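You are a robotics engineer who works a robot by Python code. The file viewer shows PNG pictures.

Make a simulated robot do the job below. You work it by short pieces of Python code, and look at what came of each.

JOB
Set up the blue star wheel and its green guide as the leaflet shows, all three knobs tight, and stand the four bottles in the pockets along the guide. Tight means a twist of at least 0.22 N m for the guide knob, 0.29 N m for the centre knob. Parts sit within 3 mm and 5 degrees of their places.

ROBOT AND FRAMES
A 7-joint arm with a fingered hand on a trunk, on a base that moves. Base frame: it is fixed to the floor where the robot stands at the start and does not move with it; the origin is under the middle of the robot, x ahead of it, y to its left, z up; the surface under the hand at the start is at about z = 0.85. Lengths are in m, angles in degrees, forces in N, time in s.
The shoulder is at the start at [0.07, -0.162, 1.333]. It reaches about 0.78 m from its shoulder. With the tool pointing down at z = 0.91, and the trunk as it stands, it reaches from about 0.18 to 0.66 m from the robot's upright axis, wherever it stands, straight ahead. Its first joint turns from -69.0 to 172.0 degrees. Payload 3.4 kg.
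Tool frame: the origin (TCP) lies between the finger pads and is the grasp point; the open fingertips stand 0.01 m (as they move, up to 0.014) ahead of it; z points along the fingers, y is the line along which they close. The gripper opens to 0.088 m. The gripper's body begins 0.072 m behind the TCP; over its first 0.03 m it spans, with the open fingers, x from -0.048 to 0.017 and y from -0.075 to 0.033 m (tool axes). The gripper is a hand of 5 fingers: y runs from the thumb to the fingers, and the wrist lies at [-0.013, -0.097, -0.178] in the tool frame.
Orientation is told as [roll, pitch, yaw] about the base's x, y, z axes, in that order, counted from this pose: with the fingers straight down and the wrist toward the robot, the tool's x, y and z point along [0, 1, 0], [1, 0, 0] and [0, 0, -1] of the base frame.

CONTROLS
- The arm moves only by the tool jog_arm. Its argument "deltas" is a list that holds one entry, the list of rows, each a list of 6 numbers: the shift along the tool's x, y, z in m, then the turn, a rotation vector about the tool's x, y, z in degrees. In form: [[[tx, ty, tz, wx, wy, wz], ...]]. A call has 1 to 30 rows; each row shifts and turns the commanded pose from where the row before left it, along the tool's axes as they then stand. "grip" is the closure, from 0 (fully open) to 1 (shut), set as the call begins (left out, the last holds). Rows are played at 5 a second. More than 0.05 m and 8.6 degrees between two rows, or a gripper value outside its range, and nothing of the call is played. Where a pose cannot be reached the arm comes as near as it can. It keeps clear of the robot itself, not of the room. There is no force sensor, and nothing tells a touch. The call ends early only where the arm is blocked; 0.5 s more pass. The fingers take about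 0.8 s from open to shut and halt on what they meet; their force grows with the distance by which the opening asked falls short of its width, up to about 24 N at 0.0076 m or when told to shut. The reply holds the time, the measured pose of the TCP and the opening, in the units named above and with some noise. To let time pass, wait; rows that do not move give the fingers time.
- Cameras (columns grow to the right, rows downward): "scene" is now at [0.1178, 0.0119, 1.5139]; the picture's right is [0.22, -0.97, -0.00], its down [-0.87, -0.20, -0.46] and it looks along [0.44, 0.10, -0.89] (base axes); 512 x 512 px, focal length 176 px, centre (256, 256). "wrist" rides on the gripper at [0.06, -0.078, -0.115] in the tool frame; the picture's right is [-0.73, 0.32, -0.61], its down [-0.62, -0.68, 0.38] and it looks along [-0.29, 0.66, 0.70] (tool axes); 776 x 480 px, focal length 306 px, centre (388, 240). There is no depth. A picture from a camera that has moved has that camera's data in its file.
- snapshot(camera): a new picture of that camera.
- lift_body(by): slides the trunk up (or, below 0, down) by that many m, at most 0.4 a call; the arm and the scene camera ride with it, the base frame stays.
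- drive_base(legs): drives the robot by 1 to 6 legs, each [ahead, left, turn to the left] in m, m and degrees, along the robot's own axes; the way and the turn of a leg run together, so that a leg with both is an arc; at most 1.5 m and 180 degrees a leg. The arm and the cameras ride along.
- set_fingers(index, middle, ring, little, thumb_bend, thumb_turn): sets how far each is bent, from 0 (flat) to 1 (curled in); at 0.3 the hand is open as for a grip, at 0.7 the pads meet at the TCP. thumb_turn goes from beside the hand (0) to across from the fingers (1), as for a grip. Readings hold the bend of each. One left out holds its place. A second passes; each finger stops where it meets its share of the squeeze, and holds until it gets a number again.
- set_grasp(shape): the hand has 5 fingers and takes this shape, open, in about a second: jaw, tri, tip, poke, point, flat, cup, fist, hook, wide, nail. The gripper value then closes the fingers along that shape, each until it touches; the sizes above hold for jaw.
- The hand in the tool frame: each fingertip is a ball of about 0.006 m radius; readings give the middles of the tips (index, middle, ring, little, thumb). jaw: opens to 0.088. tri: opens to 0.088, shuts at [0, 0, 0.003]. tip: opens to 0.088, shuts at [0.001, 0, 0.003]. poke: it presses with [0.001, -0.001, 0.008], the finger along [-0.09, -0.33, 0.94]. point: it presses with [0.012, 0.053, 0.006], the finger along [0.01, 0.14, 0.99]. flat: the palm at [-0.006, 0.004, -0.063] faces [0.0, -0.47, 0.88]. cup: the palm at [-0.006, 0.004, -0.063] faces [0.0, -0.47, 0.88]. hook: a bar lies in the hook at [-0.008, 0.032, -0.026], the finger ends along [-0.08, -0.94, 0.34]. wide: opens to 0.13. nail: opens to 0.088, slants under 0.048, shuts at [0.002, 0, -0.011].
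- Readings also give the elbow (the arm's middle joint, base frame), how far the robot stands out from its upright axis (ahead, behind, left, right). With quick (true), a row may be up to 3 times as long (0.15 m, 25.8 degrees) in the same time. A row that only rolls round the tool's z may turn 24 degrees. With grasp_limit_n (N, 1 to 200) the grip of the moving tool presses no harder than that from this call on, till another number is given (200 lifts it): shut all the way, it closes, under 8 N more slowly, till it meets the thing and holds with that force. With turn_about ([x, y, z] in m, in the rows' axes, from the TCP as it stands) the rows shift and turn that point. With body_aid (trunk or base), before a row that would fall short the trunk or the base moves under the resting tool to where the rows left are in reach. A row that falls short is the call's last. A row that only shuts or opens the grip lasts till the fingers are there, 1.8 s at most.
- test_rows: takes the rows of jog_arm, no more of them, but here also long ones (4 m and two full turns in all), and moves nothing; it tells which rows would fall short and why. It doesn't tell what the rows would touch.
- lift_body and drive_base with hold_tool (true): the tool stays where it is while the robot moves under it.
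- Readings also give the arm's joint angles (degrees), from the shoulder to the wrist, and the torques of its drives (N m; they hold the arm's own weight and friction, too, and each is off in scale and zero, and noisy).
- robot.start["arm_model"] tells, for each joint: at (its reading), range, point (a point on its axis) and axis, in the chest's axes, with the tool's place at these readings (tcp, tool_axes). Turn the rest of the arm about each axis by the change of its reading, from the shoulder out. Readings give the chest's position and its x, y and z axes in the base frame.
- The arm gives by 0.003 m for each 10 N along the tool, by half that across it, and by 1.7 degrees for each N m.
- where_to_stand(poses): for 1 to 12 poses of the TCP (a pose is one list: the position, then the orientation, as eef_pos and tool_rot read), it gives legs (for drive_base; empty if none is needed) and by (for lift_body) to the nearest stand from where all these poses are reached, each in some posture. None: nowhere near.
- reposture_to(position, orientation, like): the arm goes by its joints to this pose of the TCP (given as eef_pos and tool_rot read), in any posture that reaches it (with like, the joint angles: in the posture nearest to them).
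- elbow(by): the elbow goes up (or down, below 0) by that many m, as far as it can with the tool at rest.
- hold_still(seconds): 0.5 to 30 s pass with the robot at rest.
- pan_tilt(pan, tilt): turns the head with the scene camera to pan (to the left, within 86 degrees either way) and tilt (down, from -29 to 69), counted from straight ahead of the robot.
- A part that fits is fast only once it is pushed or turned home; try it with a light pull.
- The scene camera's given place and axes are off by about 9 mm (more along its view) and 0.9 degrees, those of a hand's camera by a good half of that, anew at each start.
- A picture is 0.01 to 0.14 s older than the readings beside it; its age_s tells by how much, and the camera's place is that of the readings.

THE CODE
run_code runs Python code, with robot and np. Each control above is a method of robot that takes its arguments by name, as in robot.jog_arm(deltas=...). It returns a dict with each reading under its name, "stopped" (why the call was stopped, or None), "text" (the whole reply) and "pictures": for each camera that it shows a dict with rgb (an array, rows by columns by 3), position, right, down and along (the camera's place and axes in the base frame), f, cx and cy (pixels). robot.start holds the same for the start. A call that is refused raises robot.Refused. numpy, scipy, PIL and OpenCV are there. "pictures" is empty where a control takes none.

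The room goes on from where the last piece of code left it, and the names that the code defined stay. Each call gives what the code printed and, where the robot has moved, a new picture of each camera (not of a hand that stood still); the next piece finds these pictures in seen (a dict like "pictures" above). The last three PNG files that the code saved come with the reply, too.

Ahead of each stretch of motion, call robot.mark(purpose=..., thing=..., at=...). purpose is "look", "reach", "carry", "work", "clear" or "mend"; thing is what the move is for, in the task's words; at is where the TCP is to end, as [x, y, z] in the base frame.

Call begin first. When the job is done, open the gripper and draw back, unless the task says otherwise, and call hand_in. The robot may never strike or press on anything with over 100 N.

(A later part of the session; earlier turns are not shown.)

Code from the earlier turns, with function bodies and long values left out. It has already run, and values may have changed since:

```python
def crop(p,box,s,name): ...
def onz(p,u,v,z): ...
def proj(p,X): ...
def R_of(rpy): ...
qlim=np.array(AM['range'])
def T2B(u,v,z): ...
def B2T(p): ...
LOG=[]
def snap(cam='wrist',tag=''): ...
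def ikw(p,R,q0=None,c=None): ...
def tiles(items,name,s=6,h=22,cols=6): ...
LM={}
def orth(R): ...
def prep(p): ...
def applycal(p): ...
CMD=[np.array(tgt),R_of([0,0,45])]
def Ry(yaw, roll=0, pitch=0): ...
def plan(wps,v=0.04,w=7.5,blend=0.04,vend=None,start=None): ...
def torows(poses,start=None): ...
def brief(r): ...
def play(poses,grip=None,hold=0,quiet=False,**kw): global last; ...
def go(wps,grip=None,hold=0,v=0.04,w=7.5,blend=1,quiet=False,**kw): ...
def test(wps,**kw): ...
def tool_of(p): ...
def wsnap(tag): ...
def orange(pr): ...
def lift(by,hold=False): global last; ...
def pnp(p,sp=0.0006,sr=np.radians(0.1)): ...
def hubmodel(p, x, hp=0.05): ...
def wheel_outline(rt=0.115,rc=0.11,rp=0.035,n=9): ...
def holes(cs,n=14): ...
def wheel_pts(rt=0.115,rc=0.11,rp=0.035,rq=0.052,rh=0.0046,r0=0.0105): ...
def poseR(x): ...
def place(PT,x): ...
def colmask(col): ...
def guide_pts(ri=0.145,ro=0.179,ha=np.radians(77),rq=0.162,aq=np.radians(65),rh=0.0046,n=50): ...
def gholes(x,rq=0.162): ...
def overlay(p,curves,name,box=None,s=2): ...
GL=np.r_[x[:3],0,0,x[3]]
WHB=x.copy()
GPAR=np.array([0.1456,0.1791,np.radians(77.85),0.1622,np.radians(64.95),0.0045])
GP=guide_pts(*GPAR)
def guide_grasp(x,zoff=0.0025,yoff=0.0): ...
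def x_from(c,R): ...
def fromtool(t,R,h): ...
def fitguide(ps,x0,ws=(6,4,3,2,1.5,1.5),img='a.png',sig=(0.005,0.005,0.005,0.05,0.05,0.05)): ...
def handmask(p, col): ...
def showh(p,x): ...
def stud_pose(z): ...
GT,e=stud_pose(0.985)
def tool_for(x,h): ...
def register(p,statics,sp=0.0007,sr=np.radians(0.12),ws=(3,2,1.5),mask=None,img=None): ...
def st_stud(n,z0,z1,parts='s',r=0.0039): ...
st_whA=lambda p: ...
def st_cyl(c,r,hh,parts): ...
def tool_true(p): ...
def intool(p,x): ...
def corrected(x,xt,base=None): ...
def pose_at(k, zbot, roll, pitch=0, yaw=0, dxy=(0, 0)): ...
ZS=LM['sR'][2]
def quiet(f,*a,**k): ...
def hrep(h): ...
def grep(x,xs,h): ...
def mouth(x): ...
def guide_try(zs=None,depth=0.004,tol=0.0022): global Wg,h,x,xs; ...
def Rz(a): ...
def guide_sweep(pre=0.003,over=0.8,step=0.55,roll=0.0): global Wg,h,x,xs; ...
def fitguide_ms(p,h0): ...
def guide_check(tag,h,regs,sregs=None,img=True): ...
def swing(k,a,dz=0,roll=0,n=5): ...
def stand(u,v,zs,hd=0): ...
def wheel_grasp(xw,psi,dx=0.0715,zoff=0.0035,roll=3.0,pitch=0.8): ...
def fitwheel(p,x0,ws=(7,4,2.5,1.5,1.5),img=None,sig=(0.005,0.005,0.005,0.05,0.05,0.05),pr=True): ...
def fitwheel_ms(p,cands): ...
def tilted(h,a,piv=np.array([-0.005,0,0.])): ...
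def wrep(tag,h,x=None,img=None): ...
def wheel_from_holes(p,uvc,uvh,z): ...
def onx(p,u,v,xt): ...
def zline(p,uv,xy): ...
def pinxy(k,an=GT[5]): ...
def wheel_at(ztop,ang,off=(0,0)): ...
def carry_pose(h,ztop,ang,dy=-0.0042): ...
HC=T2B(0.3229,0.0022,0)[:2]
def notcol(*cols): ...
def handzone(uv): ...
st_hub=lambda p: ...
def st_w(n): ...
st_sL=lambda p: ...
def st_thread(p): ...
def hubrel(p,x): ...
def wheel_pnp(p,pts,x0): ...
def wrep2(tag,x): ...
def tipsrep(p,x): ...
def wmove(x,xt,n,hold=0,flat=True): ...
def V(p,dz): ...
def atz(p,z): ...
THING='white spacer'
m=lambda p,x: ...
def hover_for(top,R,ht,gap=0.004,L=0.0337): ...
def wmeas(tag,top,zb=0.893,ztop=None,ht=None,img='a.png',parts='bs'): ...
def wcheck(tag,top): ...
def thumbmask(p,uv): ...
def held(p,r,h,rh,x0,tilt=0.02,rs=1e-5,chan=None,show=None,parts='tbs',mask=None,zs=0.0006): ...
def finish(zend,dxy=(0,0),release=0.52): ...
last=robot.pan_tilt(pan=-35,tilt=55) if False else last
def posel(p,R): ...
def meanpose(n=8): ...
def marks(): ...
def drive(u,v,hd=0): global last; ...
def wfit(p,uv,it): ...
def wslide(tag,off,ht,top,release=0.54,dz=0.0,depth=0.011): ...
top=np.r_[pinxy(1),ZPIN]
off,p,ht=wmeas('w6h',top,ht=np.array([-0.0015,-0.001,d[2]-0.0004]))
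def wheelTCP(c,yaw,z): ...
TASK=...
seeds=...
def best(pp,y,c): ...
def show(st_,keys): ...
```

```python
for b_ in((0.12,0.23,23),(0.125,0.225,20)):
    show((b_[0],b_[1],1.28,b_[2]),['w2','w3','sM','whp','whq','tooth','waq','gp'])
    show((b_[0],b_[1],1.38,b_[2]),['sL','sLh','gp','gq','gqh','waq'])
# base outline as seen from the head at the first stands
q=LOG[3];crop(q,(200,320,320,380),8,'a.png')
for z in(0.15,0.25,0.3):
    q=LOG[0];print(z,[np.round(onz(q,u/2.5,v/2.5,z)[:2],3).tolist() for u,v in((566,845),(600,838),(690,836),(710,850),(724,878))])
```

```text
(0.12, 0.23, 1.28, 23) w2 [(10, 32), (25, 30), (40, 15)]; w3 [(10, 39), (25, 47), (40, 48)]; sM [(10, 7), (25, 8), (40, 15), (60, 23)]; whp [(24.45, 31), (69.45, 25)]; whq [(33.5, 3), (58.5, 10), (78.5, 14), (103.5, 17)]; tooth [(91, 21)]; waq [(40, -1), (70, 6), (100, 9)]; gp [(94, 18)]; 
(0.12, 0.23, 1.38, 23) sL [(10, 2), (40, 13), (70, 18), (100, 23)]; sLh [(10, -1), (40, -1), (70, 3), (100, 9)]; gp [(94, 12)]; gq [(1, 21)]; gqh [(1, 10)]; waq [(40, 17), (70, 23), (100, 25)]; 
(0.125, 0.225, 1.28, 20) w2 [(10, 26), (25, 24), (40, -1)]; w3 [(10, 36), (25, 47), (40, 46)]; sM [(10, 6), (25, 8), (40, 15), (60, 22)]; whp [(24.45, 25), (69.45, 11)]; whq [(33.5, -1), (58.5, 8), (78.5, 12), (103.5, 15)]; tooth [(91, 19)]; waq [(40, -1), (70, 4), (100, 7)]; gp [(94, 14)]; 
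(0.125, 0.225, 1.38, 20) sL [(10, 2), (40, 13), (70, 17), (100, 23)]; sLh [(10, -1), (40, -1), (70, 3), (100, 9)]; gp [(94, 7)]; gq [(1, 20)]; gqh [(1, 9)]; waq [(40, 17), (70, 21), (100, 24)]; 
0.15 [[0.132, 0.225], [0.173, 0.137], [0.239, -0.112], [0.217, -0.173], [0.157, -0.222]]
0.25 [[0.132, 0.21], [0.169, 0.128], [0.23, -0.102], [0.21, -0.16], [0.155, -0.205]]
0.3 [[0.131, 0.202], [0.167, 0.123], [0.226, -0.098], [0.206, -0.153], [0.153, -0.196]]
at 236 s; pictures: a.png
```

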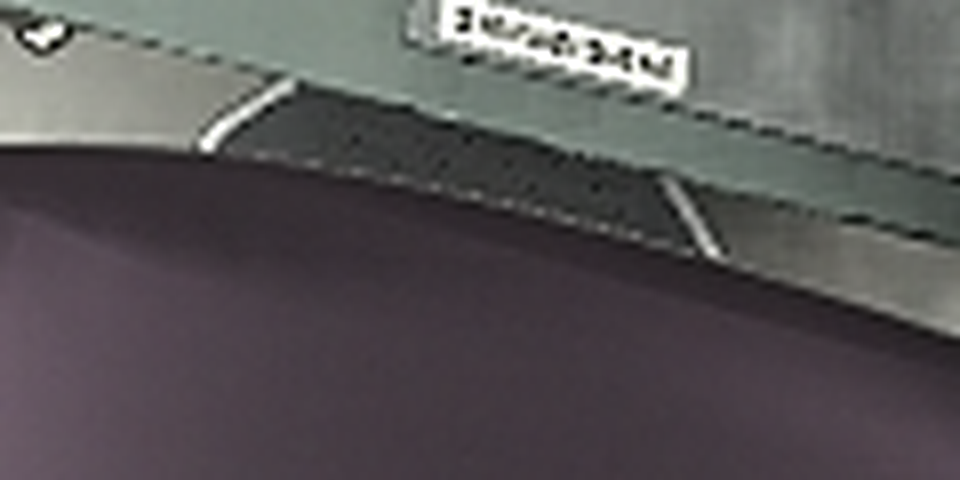

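```python
def drive(u,v,hd=0,hold=False):
    global last
    P0,a0=marks();b0=np.array(last['chest position'])
    d=Rz(-a0)@(T2B(u,v,0)-np.r_[b0[:2],0]);turn=15+hd-a0
    if abs(turn)>1:   # an arc: undo the bend of the way
        a=np.radians(turn);d=Rz(-turn/2)@d*(a/2)/np.sin(a/2)
    r=robot.drive_base(legs=[[float(d[0]),float(d[1]),float(turn) if abs(turn)>0.3 else 0.0]],**({'hold_tool':True} if hold else {}));last=r
    P1,a1=marks()
    if not hold:
        D=Rz(a1-a0);tt=P1-P0@D.T;w=np.array([1,0.5,1,0.5]);t_=(tt*w[:,None]).sum(0)/w.sum();t_[2]=0
        CMD[0]=D@CMD[0]+t_;CMD[1]=D@CMD[1]
    brief(r);print('base',B2T(r['chest position']).round(4),round(a1-15,2),r['robot x, y, heading'],r['stands out'],r['elbow'])
    if r['stopped']:print(r['text'])
    return r
SC=(0.12,0.23,23)
a=CMD[0].copy();pre=T2B(0.585,0.085,1.015)
wps=[(atz(a,0.98),None,0.025),(atz(0.7*a+0.3*pre,1.01),Ry(76)),(pre,Ry(50))]
test(wps)
robot.mark(purpose='reach',thing=THING,at=list(atz(LM['w3'],0.876)))
go(wps,grip=0.48);print(last['elbow'])
drive(*SC,hold=True)
```

```text
would fall short: row 12 (row 12: joint 2 at its end (1 is at the shoulder); short by 0.018 m and 2.0 degrees; no clear posture reaches the last pose from here; it does with the base 0.1 m ahead and 0.0 to the left; it does with the tool turned by [14.0, -6.0, 0.0] degrees about the base axes; with body_aid the robot looks for a place from which the rows are in reach)
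fingertips at the last pose, as now bent (base frame): [[0.546, 0.261, 1.012], [0.56, 0.256, 1.012], [0.558, 0.22, 1.062], [0.566, 0.214, 1.068], [0.53, 0.21, 1.014]]
!! time_s: 239.0
eef_pos: [0.5267, 0.2272, 1.0139]
tool_rot: [0.2, 0.1, 66.9]
grip_width: 0.0443
shape: tri
bend: [0.5, 0.49, 0.95, 0.96, 0.5, 1.0]
fingertips: [[0.0068, 0.0279, 0.0028], [-0.0062, 0.0286, 0.0026], [-0.0204, -0.0059, -0.0476], [-0.03, -0.0071, -0.0519], [0.0002, -0.0287, 0.0021]]
joint angles: [76.4, -23.5, -89.5, 46.4, 63.0, -51.0, 24.1]
joint torques: [11.5, -1.52, 3.5, 1.64, -0.21, 0.53, 0.05]
elbow: [0.455, -0.1232, 1.2208]
out of reach, approached as far as the arm can: row 12 (row 12: joint 2 at its end (1 is at the shoulder); short by 0.017 m and 2.0 degrees)
joints allow a turn about the tool's z of: [0.0, -10.0]
trunk travel left (down, up): [-0.768, 0.172]
robot x, y, heading: [0.1293, -0.1998, 15.2]
stands out: [0.551, 0.261, 0.354, 0.261]
chest position: [0.1287, -0.1994, 1.2824]
chest axes: [[0.9656, 0.2602, -0.0009], [-0.2602, 0.9656, 0.0001], [0.0009, 0.0001, 1.0]]
head pan, tilt: [12.9, 62.9]
[0.455, -0.1232, 1.2208]
t 248.7 stop None T [0.5678 0.0813 1.0148] err mm [-17.2  -3.7  -0.2] rot [0.5, -0.1, 66.9] w 0.0443 q [70.5, 98.5, -92.6, 127.7, 76.7, -34.1, 3.4] tq [2.67, 3.07, 4.77, 1.23, -0.08, 0.46, 0.04]
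base [0.1203 0.2275 1.2785] 22.92 [0.0568, 0.2539, 38.1] [0.412, 0.261, 0.261, 0.537] [0.3871, -0.0845, 1.2827]
at 249 s; pictures: scene, wrist
```

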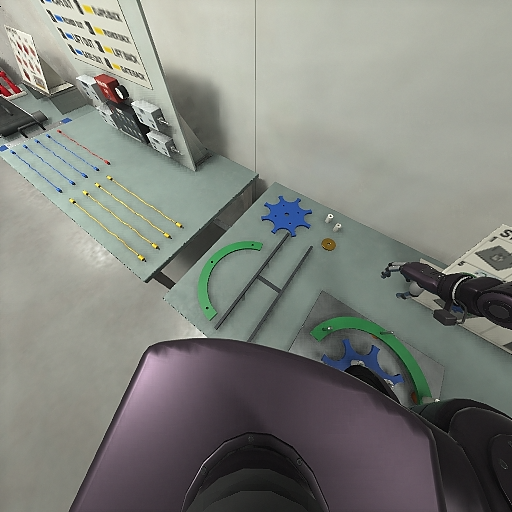

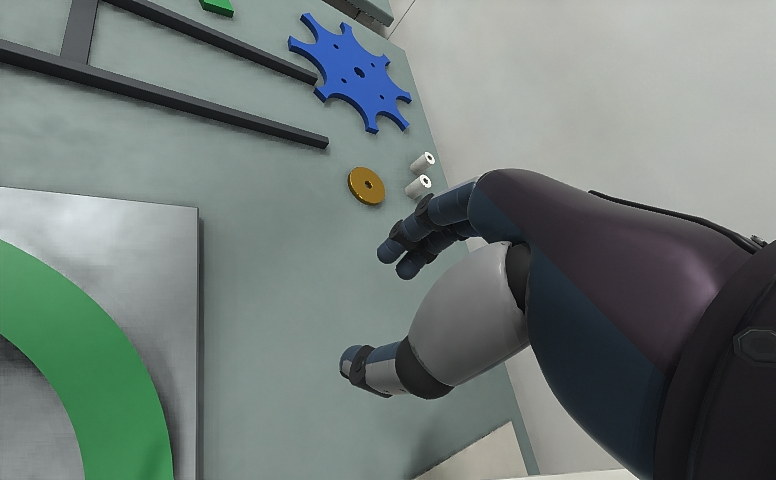

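```python
def ok_rows(wps,**kw):
    P=plan(wps,**kw);k=int(np.ceil(len(P)/30));P=P[::-1][::k][::-1]
    t_=robot.test_rows(deltas=[torows(P)])['text']
    if not t_.startswith('every row'): print(t_);return False
    return True
def resync(bias=(0,0,0)):
    p=snap('wrist','rs');prep(p);t2,R2=tool_of(p);R1=R_of(last['tool_rot'])
    CMD[0]=(np.array(last['eef_pos'])+t2)/2-T2B(*bias);CMD[1]=orth(R1+R2);print('resync',B2T(CMD[0]).round(4),np.round(posel(*CMD)[3:],2))
resync()
p=wsnap('w3a');it=[];W3=wfit(p,proj(p,LM['w3']),it);W2=wfit(p,proj(p,LM['w2']),it);tiles(it,'a.png',h=30,s=7);print(B2T(LM['w3']),B2T(LM['w2']))
sC=applycal(snap('scene','sC'))
```

```text
resync [0.5684 0.0808 1.0148] [ 0.42 -0.15 66.88]
[0.7921 0.2813 0.8831] 155 0.11
[0.8176 0.3301 0.8831] 142 0.19
[0.79196946 0.28009719 0.88372523] [0.81711091 0.32859002 0.88373855]
at 249 s; pictures: a.png
```

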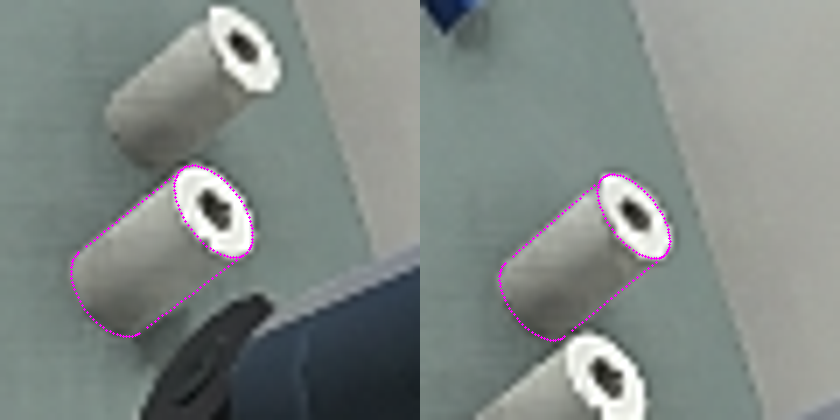

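```python
R=Ry(16);g=atz((W3+LM['w3'])/2,0.8755)+T2B(0.0008,0,0);a=CMD[0].copy()
wps=[(atz(0.12*a+0.88*g,0.96),Ry(19)),(atz(g,0.925),R),(g,R,0.018)]
if ok_rows(wps):
    go(wps,grip=0.5);c,d,i=wcheck('w3g',W3)
    top=np.r_[LM['sMb'][:2],0.9417];R2=Ry(48);hv=hover_for(top,R2,np.array([-0.0015,-0.001,-0.0065]));a=CMD[0].copy()
    wps=[(atz(a,0.925),None,0.022),(atz(0.65*a+0.35*hv,0.985),Ry(26)),(atz(0.08*a+0.92*hv,0.992),R2),(hv,R2,0.014)]
    if np.hypot(d[0]+0.001,d[1])<0.003 and ok_rows(wps):
        play([],grip=1,hold=1,quiet=True)
        robot.mark(purpose='carry',thing=THING,at=list(hv))
        go(wps)
        off,p,ht=wmeas('w3h',top,ht=np.array([-0.0015,-0.001,d[2]-0.0004]));print(last['elbow'])
```

```text
t 252.3 stop None T [0.7945 0.2815 0.8762] err mm [1.7 0.7 0.7] rot [-0.3, 0.1, 31.0] w 0.0438 q [64.1, 32.4, -88.5, 58.5, 45.2, -41.3, 54.6] tq [12.44, 1.42, 4.17, 1.14, -0.22, 0.27, 0.02]
w3g [0.7929 0.281  0.8831] tool [ 0.  -1.4 -7.3] 154 0.19
t 258.5 stop None T [0.485 0.007 0.972] err mm [ 1.3  0.4 -0.9] rot [-0.1, 0.1, 62.7] w 0.0135 q [55.0, 113.2, -101.9, 132.5, 60.6, -12.1, 7.4] tq [0.35, 5.19, 3.72, 1.26, -0.07, 0.46, 0.04]
w3h top [0.4852 0.0066 0.9797] bot [0.4838 0.0067 0.9464] tilt [ 2.3 -0.1] tool [-0.8 -0.9 -8.1] 86 0.1 [0.24 0.16 0.36]
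w3h stud [0.484  0.0044 0.893 ] 68 0.11
off mm [ 0.15 -2.28 -4.3 ] stud vs model [-0.3 -0.5  0. ]
[0.3295, -0.1134, 1.3306]
at 259 s; pictures: scene, wrist, b.png, a.png
```

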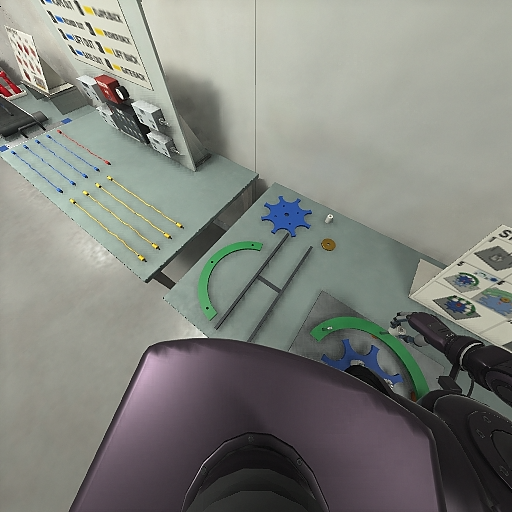

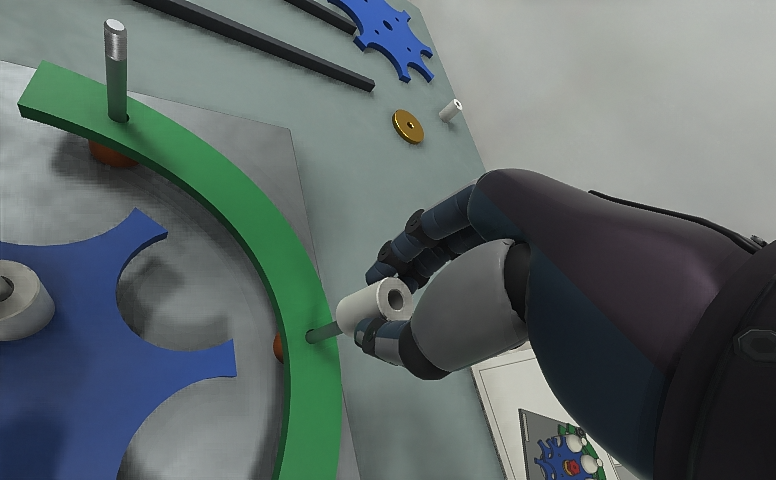

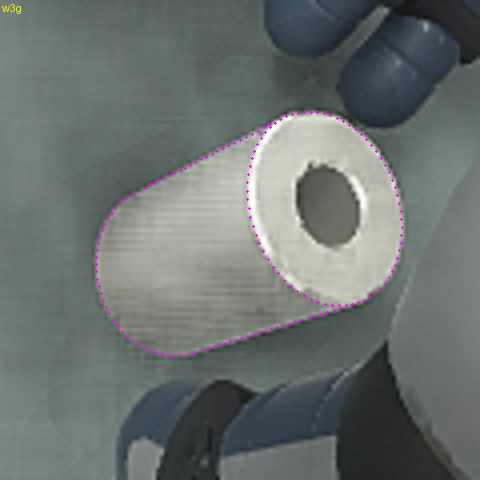

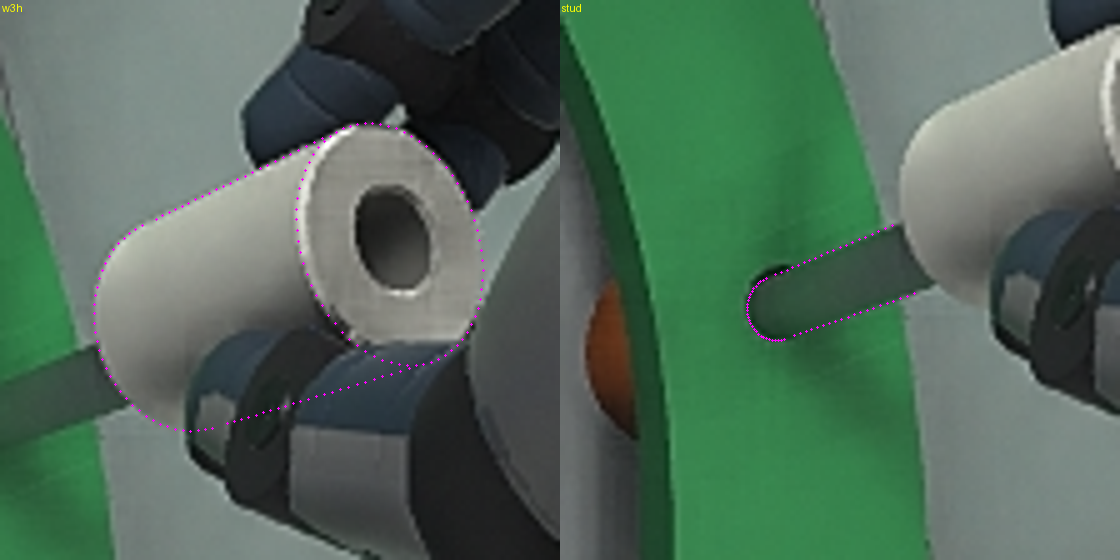

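```python
print(wslide('w3i',off,ht,top,release=0.5,dz=0.0015))
```

```text
t 260.0 stop None T [0.4844 0.0051 0.9576] err mm [0.5 0.8 0. ] rot [-0.2, 0.1, 62.7] w 0.0135 q [58.3, 111.7, -106.9, 130.7, 56.6, -11.3, 9.5] tq [0.25, 4.94, 3.4, 1.55, -0.07, 0.46, 0.02]
w3i top [0.4848 0.0042 0.9659] bot [0.4835 0.0042 0.9327] tilt [ 2.2 -0.1] tool [-0.7 -1.2 -8.5] 86 0.09 [0.21 0.15 0.31]
moved in hand [ 0.1 -0.3 -0.4] depth 9.4
t 261.3 stop None T [0.4845 0.0065 0.9205] err mm [1.5 2.1 0.1] rot [-0.3, -0.2, 63.2] w 0.0136 q [71.1, 108.0, -123.2, 126.1, 45.3, -9.9, 16.1] tq [-1.0, 3.33, 2.62, 2.2, 0.05, 0.13, 0.09]
t 262.8 stop None T [0.4829 0.005  0.922 ] err mm [-0.1  0.6  1.6] rot [-0.2, -0.1, 63.2] w 0.0439 q [70.9, 108.0, -123.0, 126.1, 45.4, -10.0, 16.1] tq [-0.06, 3.08, 3.28, 1.76, -0.02, 0.52, 0.03]
True
at 263 s; pictures: scene, wrist, a.png
```

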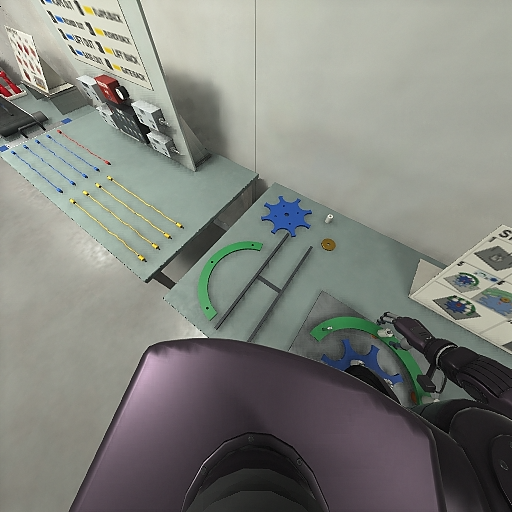

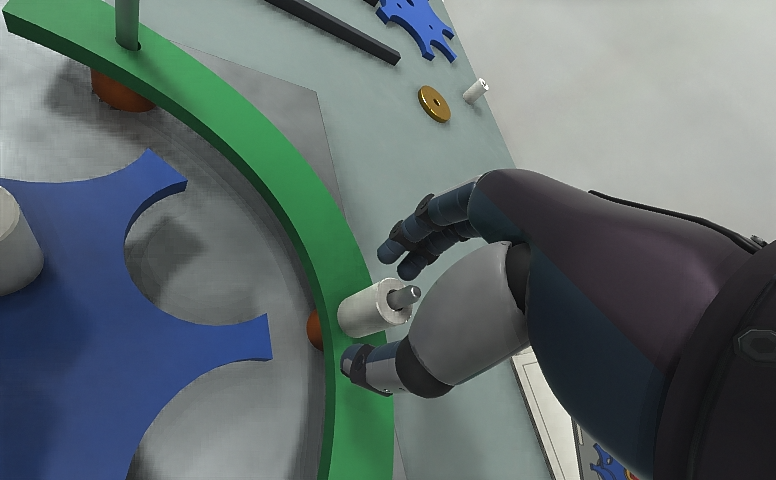

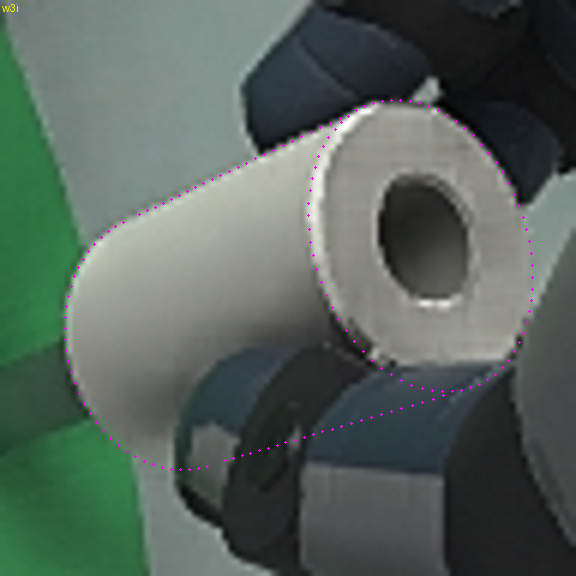

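```python
R=Ry(22);g=atz((W2+LM['w2'])/2,0.8758);a=CMD[0].copy()
wps=[(atz(a,0.962),None,0.025),(atz(0.8*a+0.2*g,0.975),Ry(42)),(atz(0.1*a+0.9*g,0.955),Ry(24)),(atz(g,0.92),R),(g,R,0.018)]
robot.mark(purpose='reach',thing=THING,at=list(g))
if ok_rows(wps):
    go(wps,grip=0.48,v=0.045);c,d,i=wcheck('w2g',W2)
    top=np.r_[LM['sLb'][:2],ZS];R2=Ry(105);hv=hover_for(top,R2,np.array([-0.001,-0.001,-0.007]))
    if np.hypot(d[0]+0.001,d[1])<0.003:
        play([],grip=1,hold=1,quiet=True)
        robot.mark(purpose='carry',thing=THING,at=list(hv))
        lift(0.105);a=CMD[0].copy()
        wps=[(atz(0.5*a+0.5*hv,1.0)+T2B(0,-0.02,0),Ry(70)),(atz(0.06*a+0.94*hv,1.002),R2),(hv,R2,0.012)]
        if ok_rows(wps):
            go(wps);off,p,ht=wmeas('w2h',top,ztop=ZS-0.025,ht=np.array([-0.0015,-0.001,d[2]-0.0004]));print(last['elbow'])
```

```text
t 267.4 stop None T [0.819  0.3285 0.8753] err mm [ 1.7 -0.9 -0.5] rot [-0.1, 0.0, 37.1] w 0.0457 q [68.3, 18.1, -97.0, 33.6, 68.7, -31.3, 32.4] tq [13.56, 0.9, 2.74, 0.01, -0.12, 0.4, 0.03]
w2g [0.8175 0.3294 0.8831] tool [ 0.6 -1.3 -7.8] 156 0.2
t 271.4 stop None T [0.8186 0.3297 0.9803] err mm [ 1.3  0.3 -0.5] rot [-0.1, 0.1, 37.1] w 0.0151 q [68.6, 18.0, -98.6, 33.4, 70.0, -30.8, 32.5] tq [13.87, 1.24, 2.6, 0.24, -0.21, 0.39, 0.06]
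[-0.87, 0.07] [0.0584, 0.2529, 1.3846] [0.727, 0.261, 0.261, 0.294]
t 275.7 stop None T [0.3887 0.1513 0.9853] err mm [ 1.3  0.8 -0. ] rot [0.2, 0.0, 120.0] w 0.0136 q [64.9, 77.9, -124.8, 131.7, 55.8, -18.8, -23.4] tq [3.33, 3.32, 2.42, 3.26, 0.07, 0.48, -0.01]
w2h top [0.3892 0.1506 0.9936] bot [0.3889 0.1507 0.9603] tilt [ 0.5 -0.1] tool [ 0.6 -0.8 -8.2] 88 0.11 [0.04 0.16 0.19]
w2h stud [0.3893 0.1517 0.893 ] 67 0.11
off mm [ 0.36  1.   -5.22] stud vs model [0.6 1.9 0. ]
[0.4515, -0.0223, 1.3328]
at 276 s; pictures: scene, wrist, b.png, a.png
```

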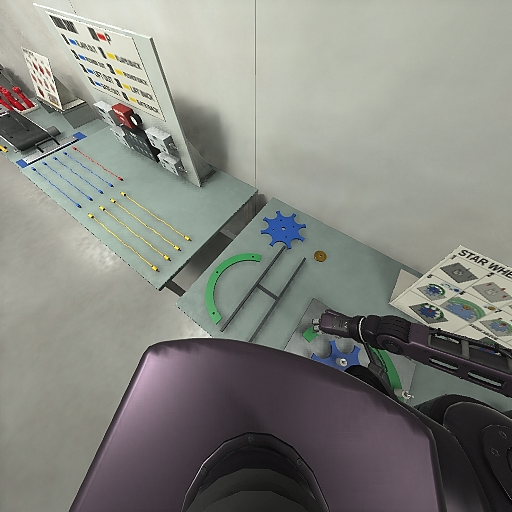

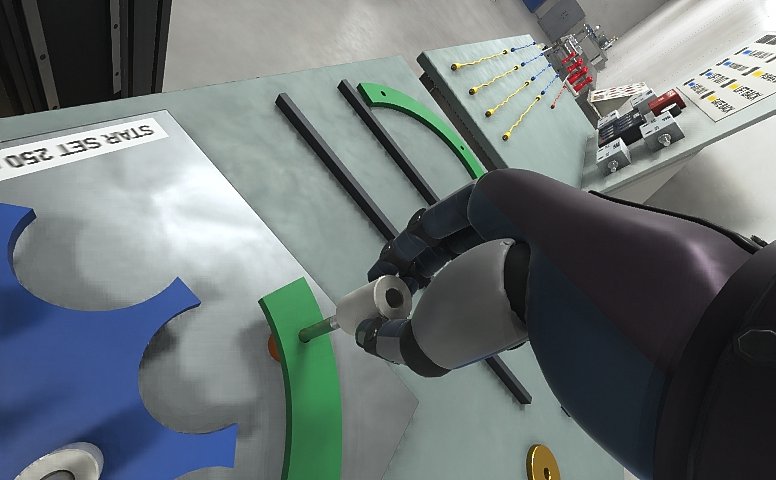

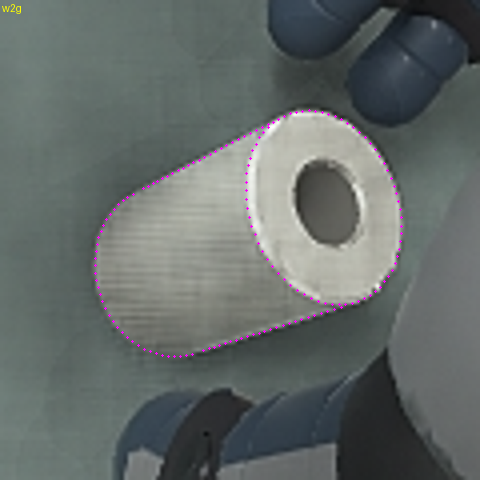

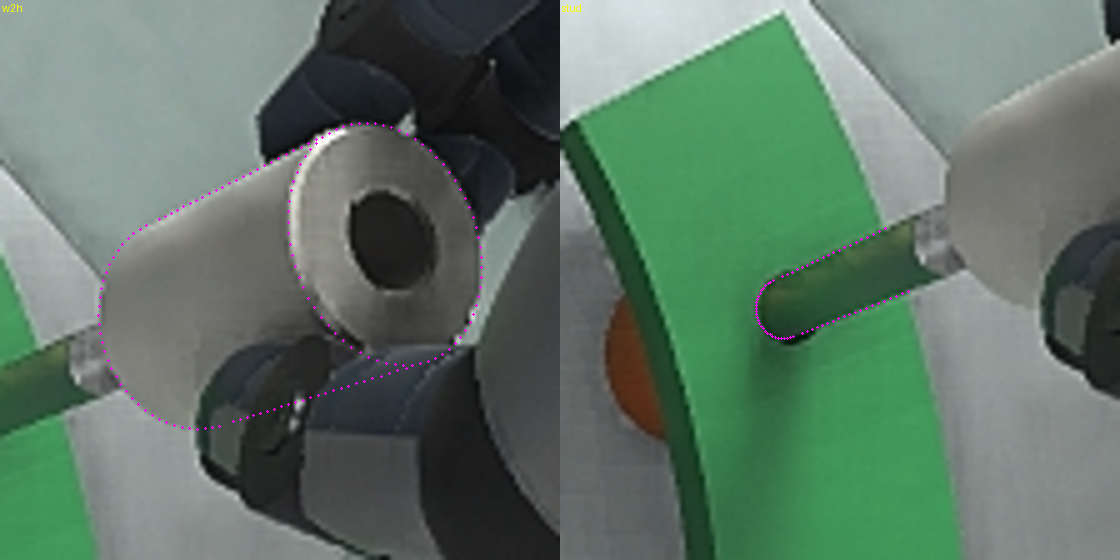

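```python
off2=off+T2B(-0.0002,-0.0005,0)
print(wslide('w2i',off2,ht,top,release=0.5,dz=0.001))
```

```text
t 277.4 stop None T [0.3893 0.1501 0.9682] err mm [ 1.7 -0.9 -0.9] rot [0.2, 0.0, 120.0] w 0.0135 q [61.5, 75.6, -123.6, 128.9, 52.4, -16.9, -20.8] tq [3.99, 4.05, 2.19, 2.96, 0.1, 0.62, 0.0]
w2i top [0.3894 0.1503 0.9768] bot [0.3892 0.1501 0.9435] tilt [0.5 0.3] tool [ 0.7 -0.7 -8.3] 92 0.11 [0.04 0.2  0.24]
moved in hand [ 0.1  0.1 -0.1] depth 11.5
t 278.9 stop None T [0.3892 0.1514 0.9188] err mm [ 1.8  0.6 -1. ] rot [0.3, 0.0, 120.0] w 0.015 q [52.0, 69.2, -120.0, 118.9, 46.3, -11.0, -16.9] tq [3.8, 4.7, 2.19, 3.48, 0.0, 0.37, -0.01]
t 280.4 stop None T [0.3892 0.1512 0.919 ] err mm [ 1.8  0.4 -0.8] rot [0.2, 0.0, 120.0] w 0.0441 q [51.9, 69.3, -119.9, 119.0, 46.2, -11.1, -16.8] tq [3.92, 4.41, 2.22, 2.99, 0.02, 0.5, 0.02]
True
at 280 s; pictures: scene, wrist, a.png
```

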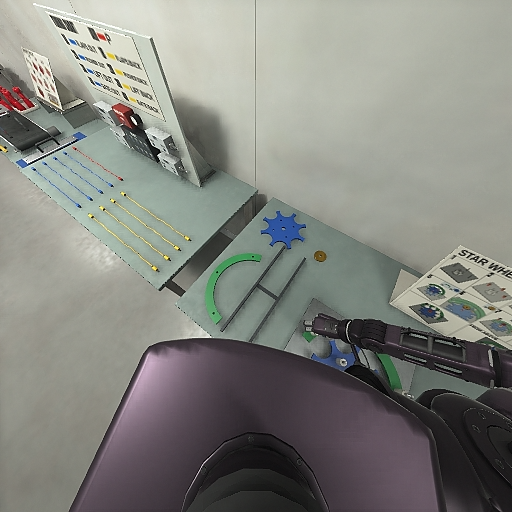

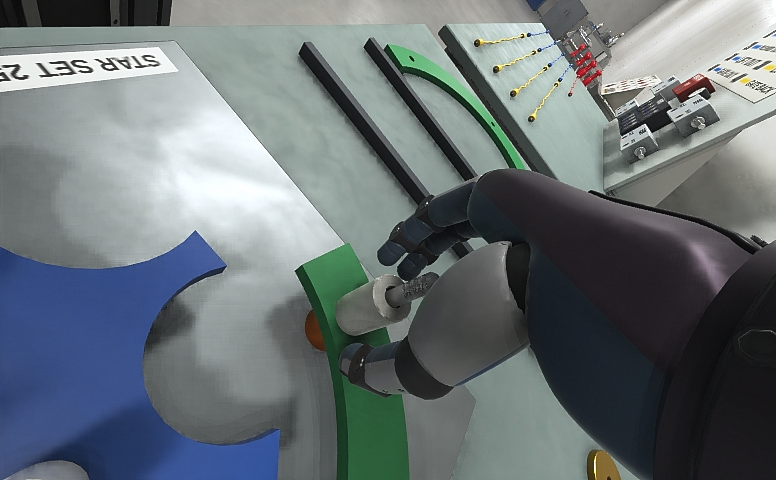

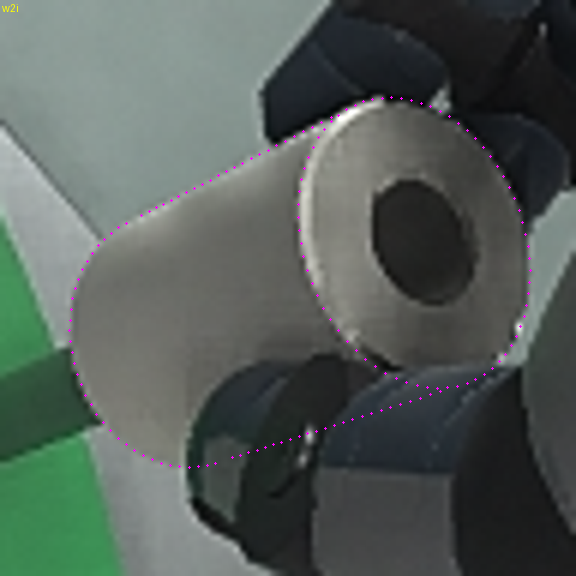

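```python
CMD[0]=CMD[0]+T2B(0.0015,0,-0.0006)
print(GPAR,GT,GL)
xg=np.r_[0,0,0,0,0,0.];tg,Rg=guide_grasp(xg);h0=(Rg.T@(xg[:3]-tg),Rg.T@poseR(xg[3:]))
idx=[j for j,q in enumerate(LOG) if q['cam']=='wrist' and q['tag'] in('w22','w23','w24','w25','w26','w27','w28','w29','w30','w31','wg') and q['grip_width']<0.03]
for j in idx:
    q=LOG[j];xx,sc_=fitguide_ms(q,h0);hh=intool(q,xx);t,R=tool_true(q)
    print(j,q['tag'],sc_,*hrep(hh),'| tcp',B2T(t).round(4),q['tool_rot'],'yaw',np.degrees(xx[5]).round(2),'mouth',(mouth(xx)*1e3).round(0).astype(int).tolist())
```

```text
[0.1456     0.1791     1.35873882 0.1622     1.13359135 0.0045    ] [0.31077753 0.08535862 0.96652702 0.         0.         0.01682989] [0.24993401 0.52097528 0.8492341  0.         0.         1.64992454]
28 w22 143 [ 0.  -1.2 -2.8] [-0.27  0.1  -0.11] | tcp [ 0.488  -0.3544  0.8628] [-3.6, 2.7, -73.8] yaw -88.64 mouth [[-55, -119, -86], [3, -358, -85], [244, -406, -104]]
29 w23 137 [-0.2 -1.5 -2.5] [-1.35 -0.88 -0.44] | tcp [ 0.4888 -0.3553  0.888 ] [-3.9, 2.5, -73.8] yaw -88.25 mouth [[-55, -121, -60], [3, -358, -60], [243, -406, -84]]
30 w24 137 [-0.5 -1.5 -2.2] [-1.63 -0.08 -0.02] | tcp [0.4866 0.0041 0.9856] [1.0, 1.3, 15.7] yaw 0.69 mouth [[0, -1, 20], [1, -1, 37], [1, -1, 25]]
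32 w25 136 [-0.5 -1.6 -2.2] [-1.64  0.22 -0.02] | tcp [0.486  0.0059 0.9649] [0.1, 1.4, 15.7] yaw 0.7 mouth [[-1, 1, 1], [0, 1, 16], [1, 1, 3]]
34 w26 143 [-1.  -0.9 -2.3] [ 1.14  0.4  -1.25] | tcp [0.4857 0.0049 0.9566] [-0.4, 2.0, 16.1] yaw 2.37 mouth [[4, -3, -1], [0, -1, 8], [-3, -3, 0]]
36 w27 140 [-0.6 -1.5 -2.2] [-1.19  0.25 -2.56] | tcp [0.487  0.0048 0.9711] [1.4, 1.5, 16.2] yaw 3.68 mouth [[8, -4, 5], [1, 0, 22], [-6, -5, 13]]
38 w28 141 [-0.1 -1.7 -2.2] [-1.68 -0.67 -1.33] | tcp [0.4855 0.0051 0.9686] [1.2, 1.3, 13.4] yaw -0.35 mouth [[-4, 2, 4], [-1, 0, 20], [3, 2, 7]]
40 w29 140 [ 0.4 -1.9 -2.2] [-2.02 -1.15  0.31] | tcp [0.4855 0.0051 0.9686] [1.2, 1.3, 13.4] yaw -1.99 mouth [[-8, 6, 5], [-1, 1, 20], [7, 6, 5]]
42 w30 138 [ 0.4 -2.  -2. ] [-1.89 -2.33 -1.12] | tcp [0.4864 0.0052 0.9659] [1.9, 2.1, 16.1] yaw 2.22 mouth [[3, -1, 5], [0, 1, 17], [-3, -1, 3]]
44 w31 142 [ 0.4 -2.  -2. ] [-1.96 -2.53 -1.19] | tcp [0.4856 0.0038 0.9637] [2.7, 1.9, 15.0] yaw 1.1 mouth [[0, -1, 0], [-1, -1, 15], [-1, -1, 1]]
46 w31 140 [ 0.4 -2.  -1.9] [-2.03 -2.27 -1.17] | tcp [0.4866 0.005  0.9644] [2.2, 2.2, 15.0] yaw 1.07 mouth [[0, 0, 2], [0, 1, 15], [0, 0, 2]]
48 w31 141 [ 0.8 -2.1 -1.8] [-1.83 -2.12  3.04] | tcp [0.4865 0.0037 0.9644] [2.1, 2.1, 14.5] yaw -3.65 mouth [[-12, 7, 2], [0, 0, 15], [12, 7, 2]]
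50 wg 141 [ 0.3 -2.1 -1.8] [-1.93 -1.41  0.85] | tcp [0.4865 0.0038 0.965 ] [2.4, 1.5, 19.2] yaw 3.3 mouth [[6, -4, -1], [0, -1, 16], [-6, -5, 4]]
52 wg 138 [-0.8 -1.8 -1.9] [-0.8  -1.44 -2.96] | tcp [0.4868 0.005  0.9596] [1.4, 2.1, 15.9] yaw 3.86 mouth [[8, -5, -1], [0, -1, 11], [-7, -6, -1]]
54 wg 139 [-0.8 -1.8 -1.9] [-0.8  -1.44 -2.96] | tcp [0.4868 0.005  0.9597] [1.4, 2.1, 15.9] yaw 3.86 mouth [[8, -5, -1], [0, -1, 11], [-7, -6, -1]]
56 wg 143 [ 0.3 -2.  -1.8] [-1.32 -1.55 -2.11] | tcp [0.4921 0.0092 0.9599] [1.4, 2.1, 16.0] yaw 3.05 mouth [[11, 1, -1], [6, 5, 11], [0, 1, -2]]
58 wg 142 [ 0.1 -2.1 -1.8] [-1.72 -1.64 -1.63] | tcp [0.4919 0.0083 0.9591] [0.3, 2.1, 16.0] yaw 2.59 mouth [[10, 1, -1], [5, 3, 10], [1, 1, -6]]
60 wg 143 [ 0.4 -2.2 -1.8] [-1.68 -2.1  -1.65] | tcp [0.4883 0.0053 0.9579] [0.9, 2.1, 14.5] yaw 1.09 mouth [[2, 1, -1], [2, 1, 9], [1, 1, -8]]
62 wg 142 [ 0.5 -2.2 -1.7] [-2.08 -2.04 -1.82] | tcp [0.4861 0.0049 0.9572] [1.4, 2.2, 14.0] yaw 0.82 mouth [[-1, 1, -4], [-1, 1, 8], [0, 1, -7]]
64 wg 142 [ 0.6 -2.3 -1.5] [-2.77 -2.87 -1.66] | tcp [0.4865 0.0047 0.9413] [2.1, 2.3, 14.2] yaw 0.77 mouth [[-1, 1, -20], [0, 0, -8], [0, 1, -25]]
66 wg 138 [ 1.1 -2.3 -1.4] [-2.69 -3.25 -1.92] | tcp [0.4864 0.0044 0.893 ] [2.8, 2.5, 14.0] yaw 1.0 mouth [[0, 1, -69], [0, 1, -56], [0, 1, -72]]
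at 280 s; pictures: none, as the robot has not moved
```

```python
s=applycal(snap('scene','sC2'));p=wsnap('gl0')
x0=GL.copy();x0[2]=0.8597
sig=(0.01,0.01,0.0001,0.0005,0.0005,0.05)
for nm,q in(('sC',sC),('s',s),('w',p)):
    for dv in(0,-0.005):
        xx=x0.copy();xx[:3]+=T2B(0,dv,0);print(nm,end=' ');xx=fitguide([q],xx,ws=(3,2,1.5,1) if nm!='w' else (6,4,2,1.5),img=None,sig=sig)
        if nm=='sC':xa=xx
overlay(sC,[proj(sC,place(GP,xa)[0])],'a.png',(180,225,290,335),8)
overlay(p,[proj(p,place(GP,xx)[0])],'b.png',(350,20,560,190),5)
```

```text
sC guide [0.3758 0.4364 0.8597] [-0.77  0.01 95.2 ] 379 0.11 sd [0.15 0.38 0.21] [0.26 0.06 0.12]
[[0.5159, 0.5181, 0.8585], [0.3611, 0.5979, 0.8575], [0.2232, 0.4915, 0.8589]]
sC guide [0.3759 0.4366 0.8575] [-0.03 -0.01 95.13] 366 0.1 sd [0.16 0.49 0.86] [0.08 0.06 0.1 ]
[[0.5161, 0.5182, 0.8574], [0.3614, 0.5982, 0.8574], [0.2234, 0.4919, 0.8574]]
s guide [0.3752 0.4357 0.8597] [-0.03 -0.01 94.91] 325 0.15 sd [0.18 0.21 0.2 ] [0.08 0.06 0.11]
[[0.5158, 0.5167, 0.8596], [0.3614, 0.5973, 0.8596], [0.223, 0.4916, 0.8596]]
s guide [0.3752 0.4357 0.8597] [-0.03 -0.   94.9 ] 322 0.15 sd [0.18 0.21 0.21] [0.08 0.06 0.11]
[[0.5158, 0.5167, 0.8596], [0.3614, 0.5973, 0.8596], [0.223, 0.4916, 0.8596]]
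w guide [0.3752 0.4332 0.8597] [ 0.57 -0.06 94.2 ] 251 0.1 sd [0.46 1.04 0.21] [0.13 0.08 0.37]
[[0.5167, 0.5125, 0.8606], [0.3633, 0.5949, 0.8613], [0.2236, 0.4909, 0.8601]]
w guide [0.3752 0.4332 0.8597] [ 0.56 -0.06 94.23] 251 0.1 sd [0.45 1.08 0.2 ] [0.14 0.08 0.38]
[[0.5167, 0.5126, 0.8606], [0.3633, 0.595, 0.8612], [0.2236, 0.4909, 0.8601]]
at 280 s; pictures: a.png, b.png
```

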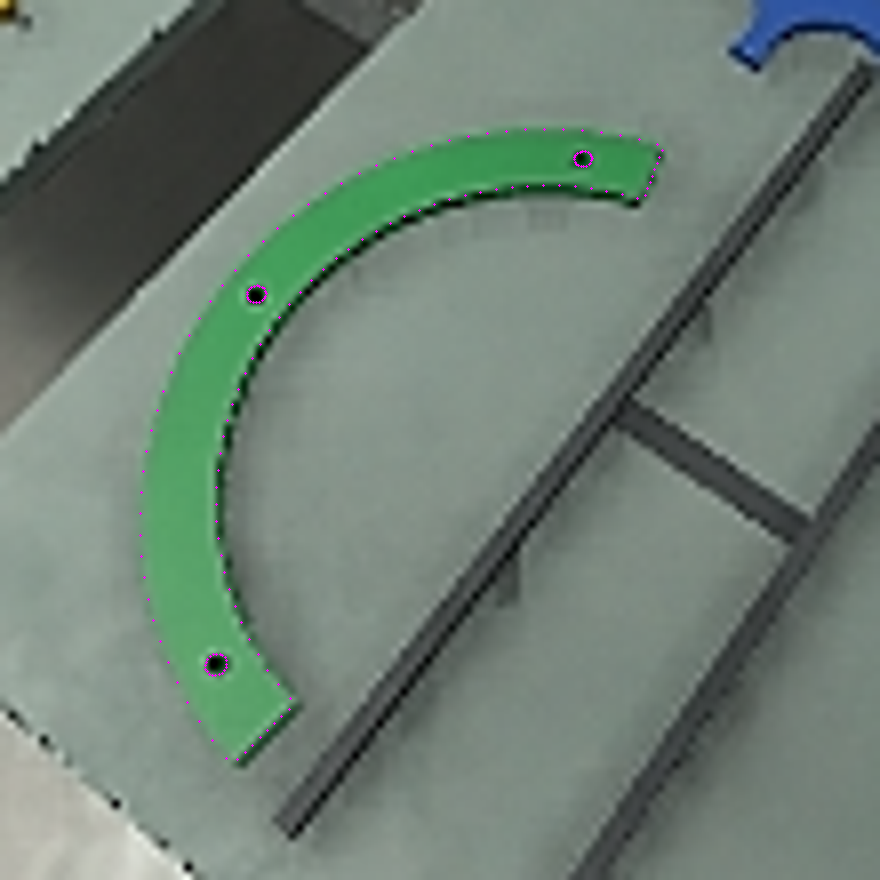

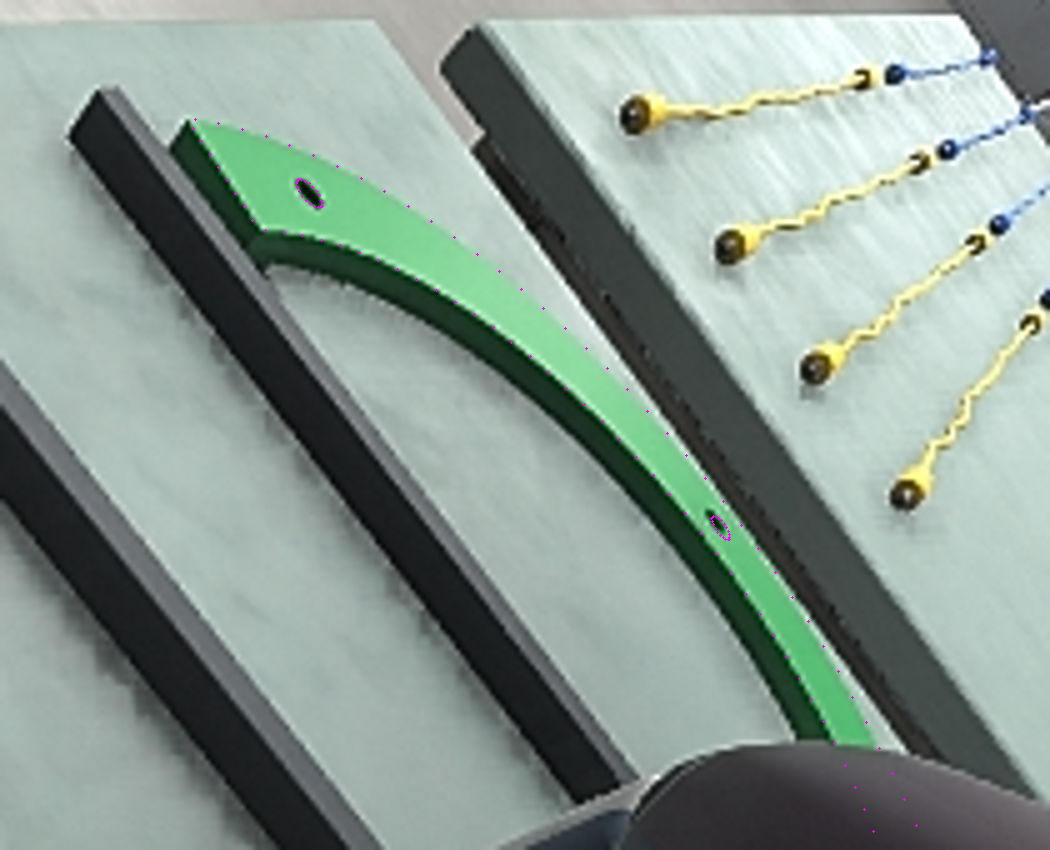

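```python
THING='green guide'
XG=np.r_[T2B(0.3754,0.4355,0.8597),0,0,np.radians(94.95)]
g,R=guide_grasp(XG,zoff=0.0008);a=CMD[0].copy();print(B2T(g))
wps=[(atz(a,0.975),None,0.025),(atz(0.85*a+0.15*g,0.985)+T2B(0.01,0,0),Ry(104)),(atz(0.1*a+0.9*g,0.93),R),(V(g,0.018),R,0.025)]
robot.mark(purpose='reach',thing=THING,at=list(g))
if ok_rows(wps+[(g,R)]):
    go(wps,grip=0.38,v=0.045,grasp_limit_n=200)
    p=wsnap('g2a');XG2=fitguide([p],XG,img='a.png',sig=(0.005,0.005,0.002,0.002,0.002,0.05));print(*hrep(intool(p,XG2)),last['elbow'])
```

```text
[0.36139572 0.59719468 0.8589    ]
t 284.1 stop None T [0.3628 0.5992 0.8773] err mm [1.4 2.  0.4] rot [0.0, 0.3, 110.2] w 0.052 q [42.8, -10.8, -94.8, 55.3, 42.9, -33.2, 6.7] tq [7.73, -5.27, 3.0, 3.16, 0.03, 0.59, -0.02]
guide [0.3763 0.437  0.8582] [ 0.09  0.02 95.41] 168 0.1 sd [0.09 0.07 0.27] [0.09 0.06 0.05]
[[0.5161, 0.5193, 0.8583], [0.361, 0.5985, 0.8585], [0.2235, 0.4916, 0.8584]]
[ 1.8  0.2 18.1] [-0.38  0.05 -0.26] [0.3165, 0.363, 1.1653]
at 284 s; pictures: scene, wrist, a.png
```

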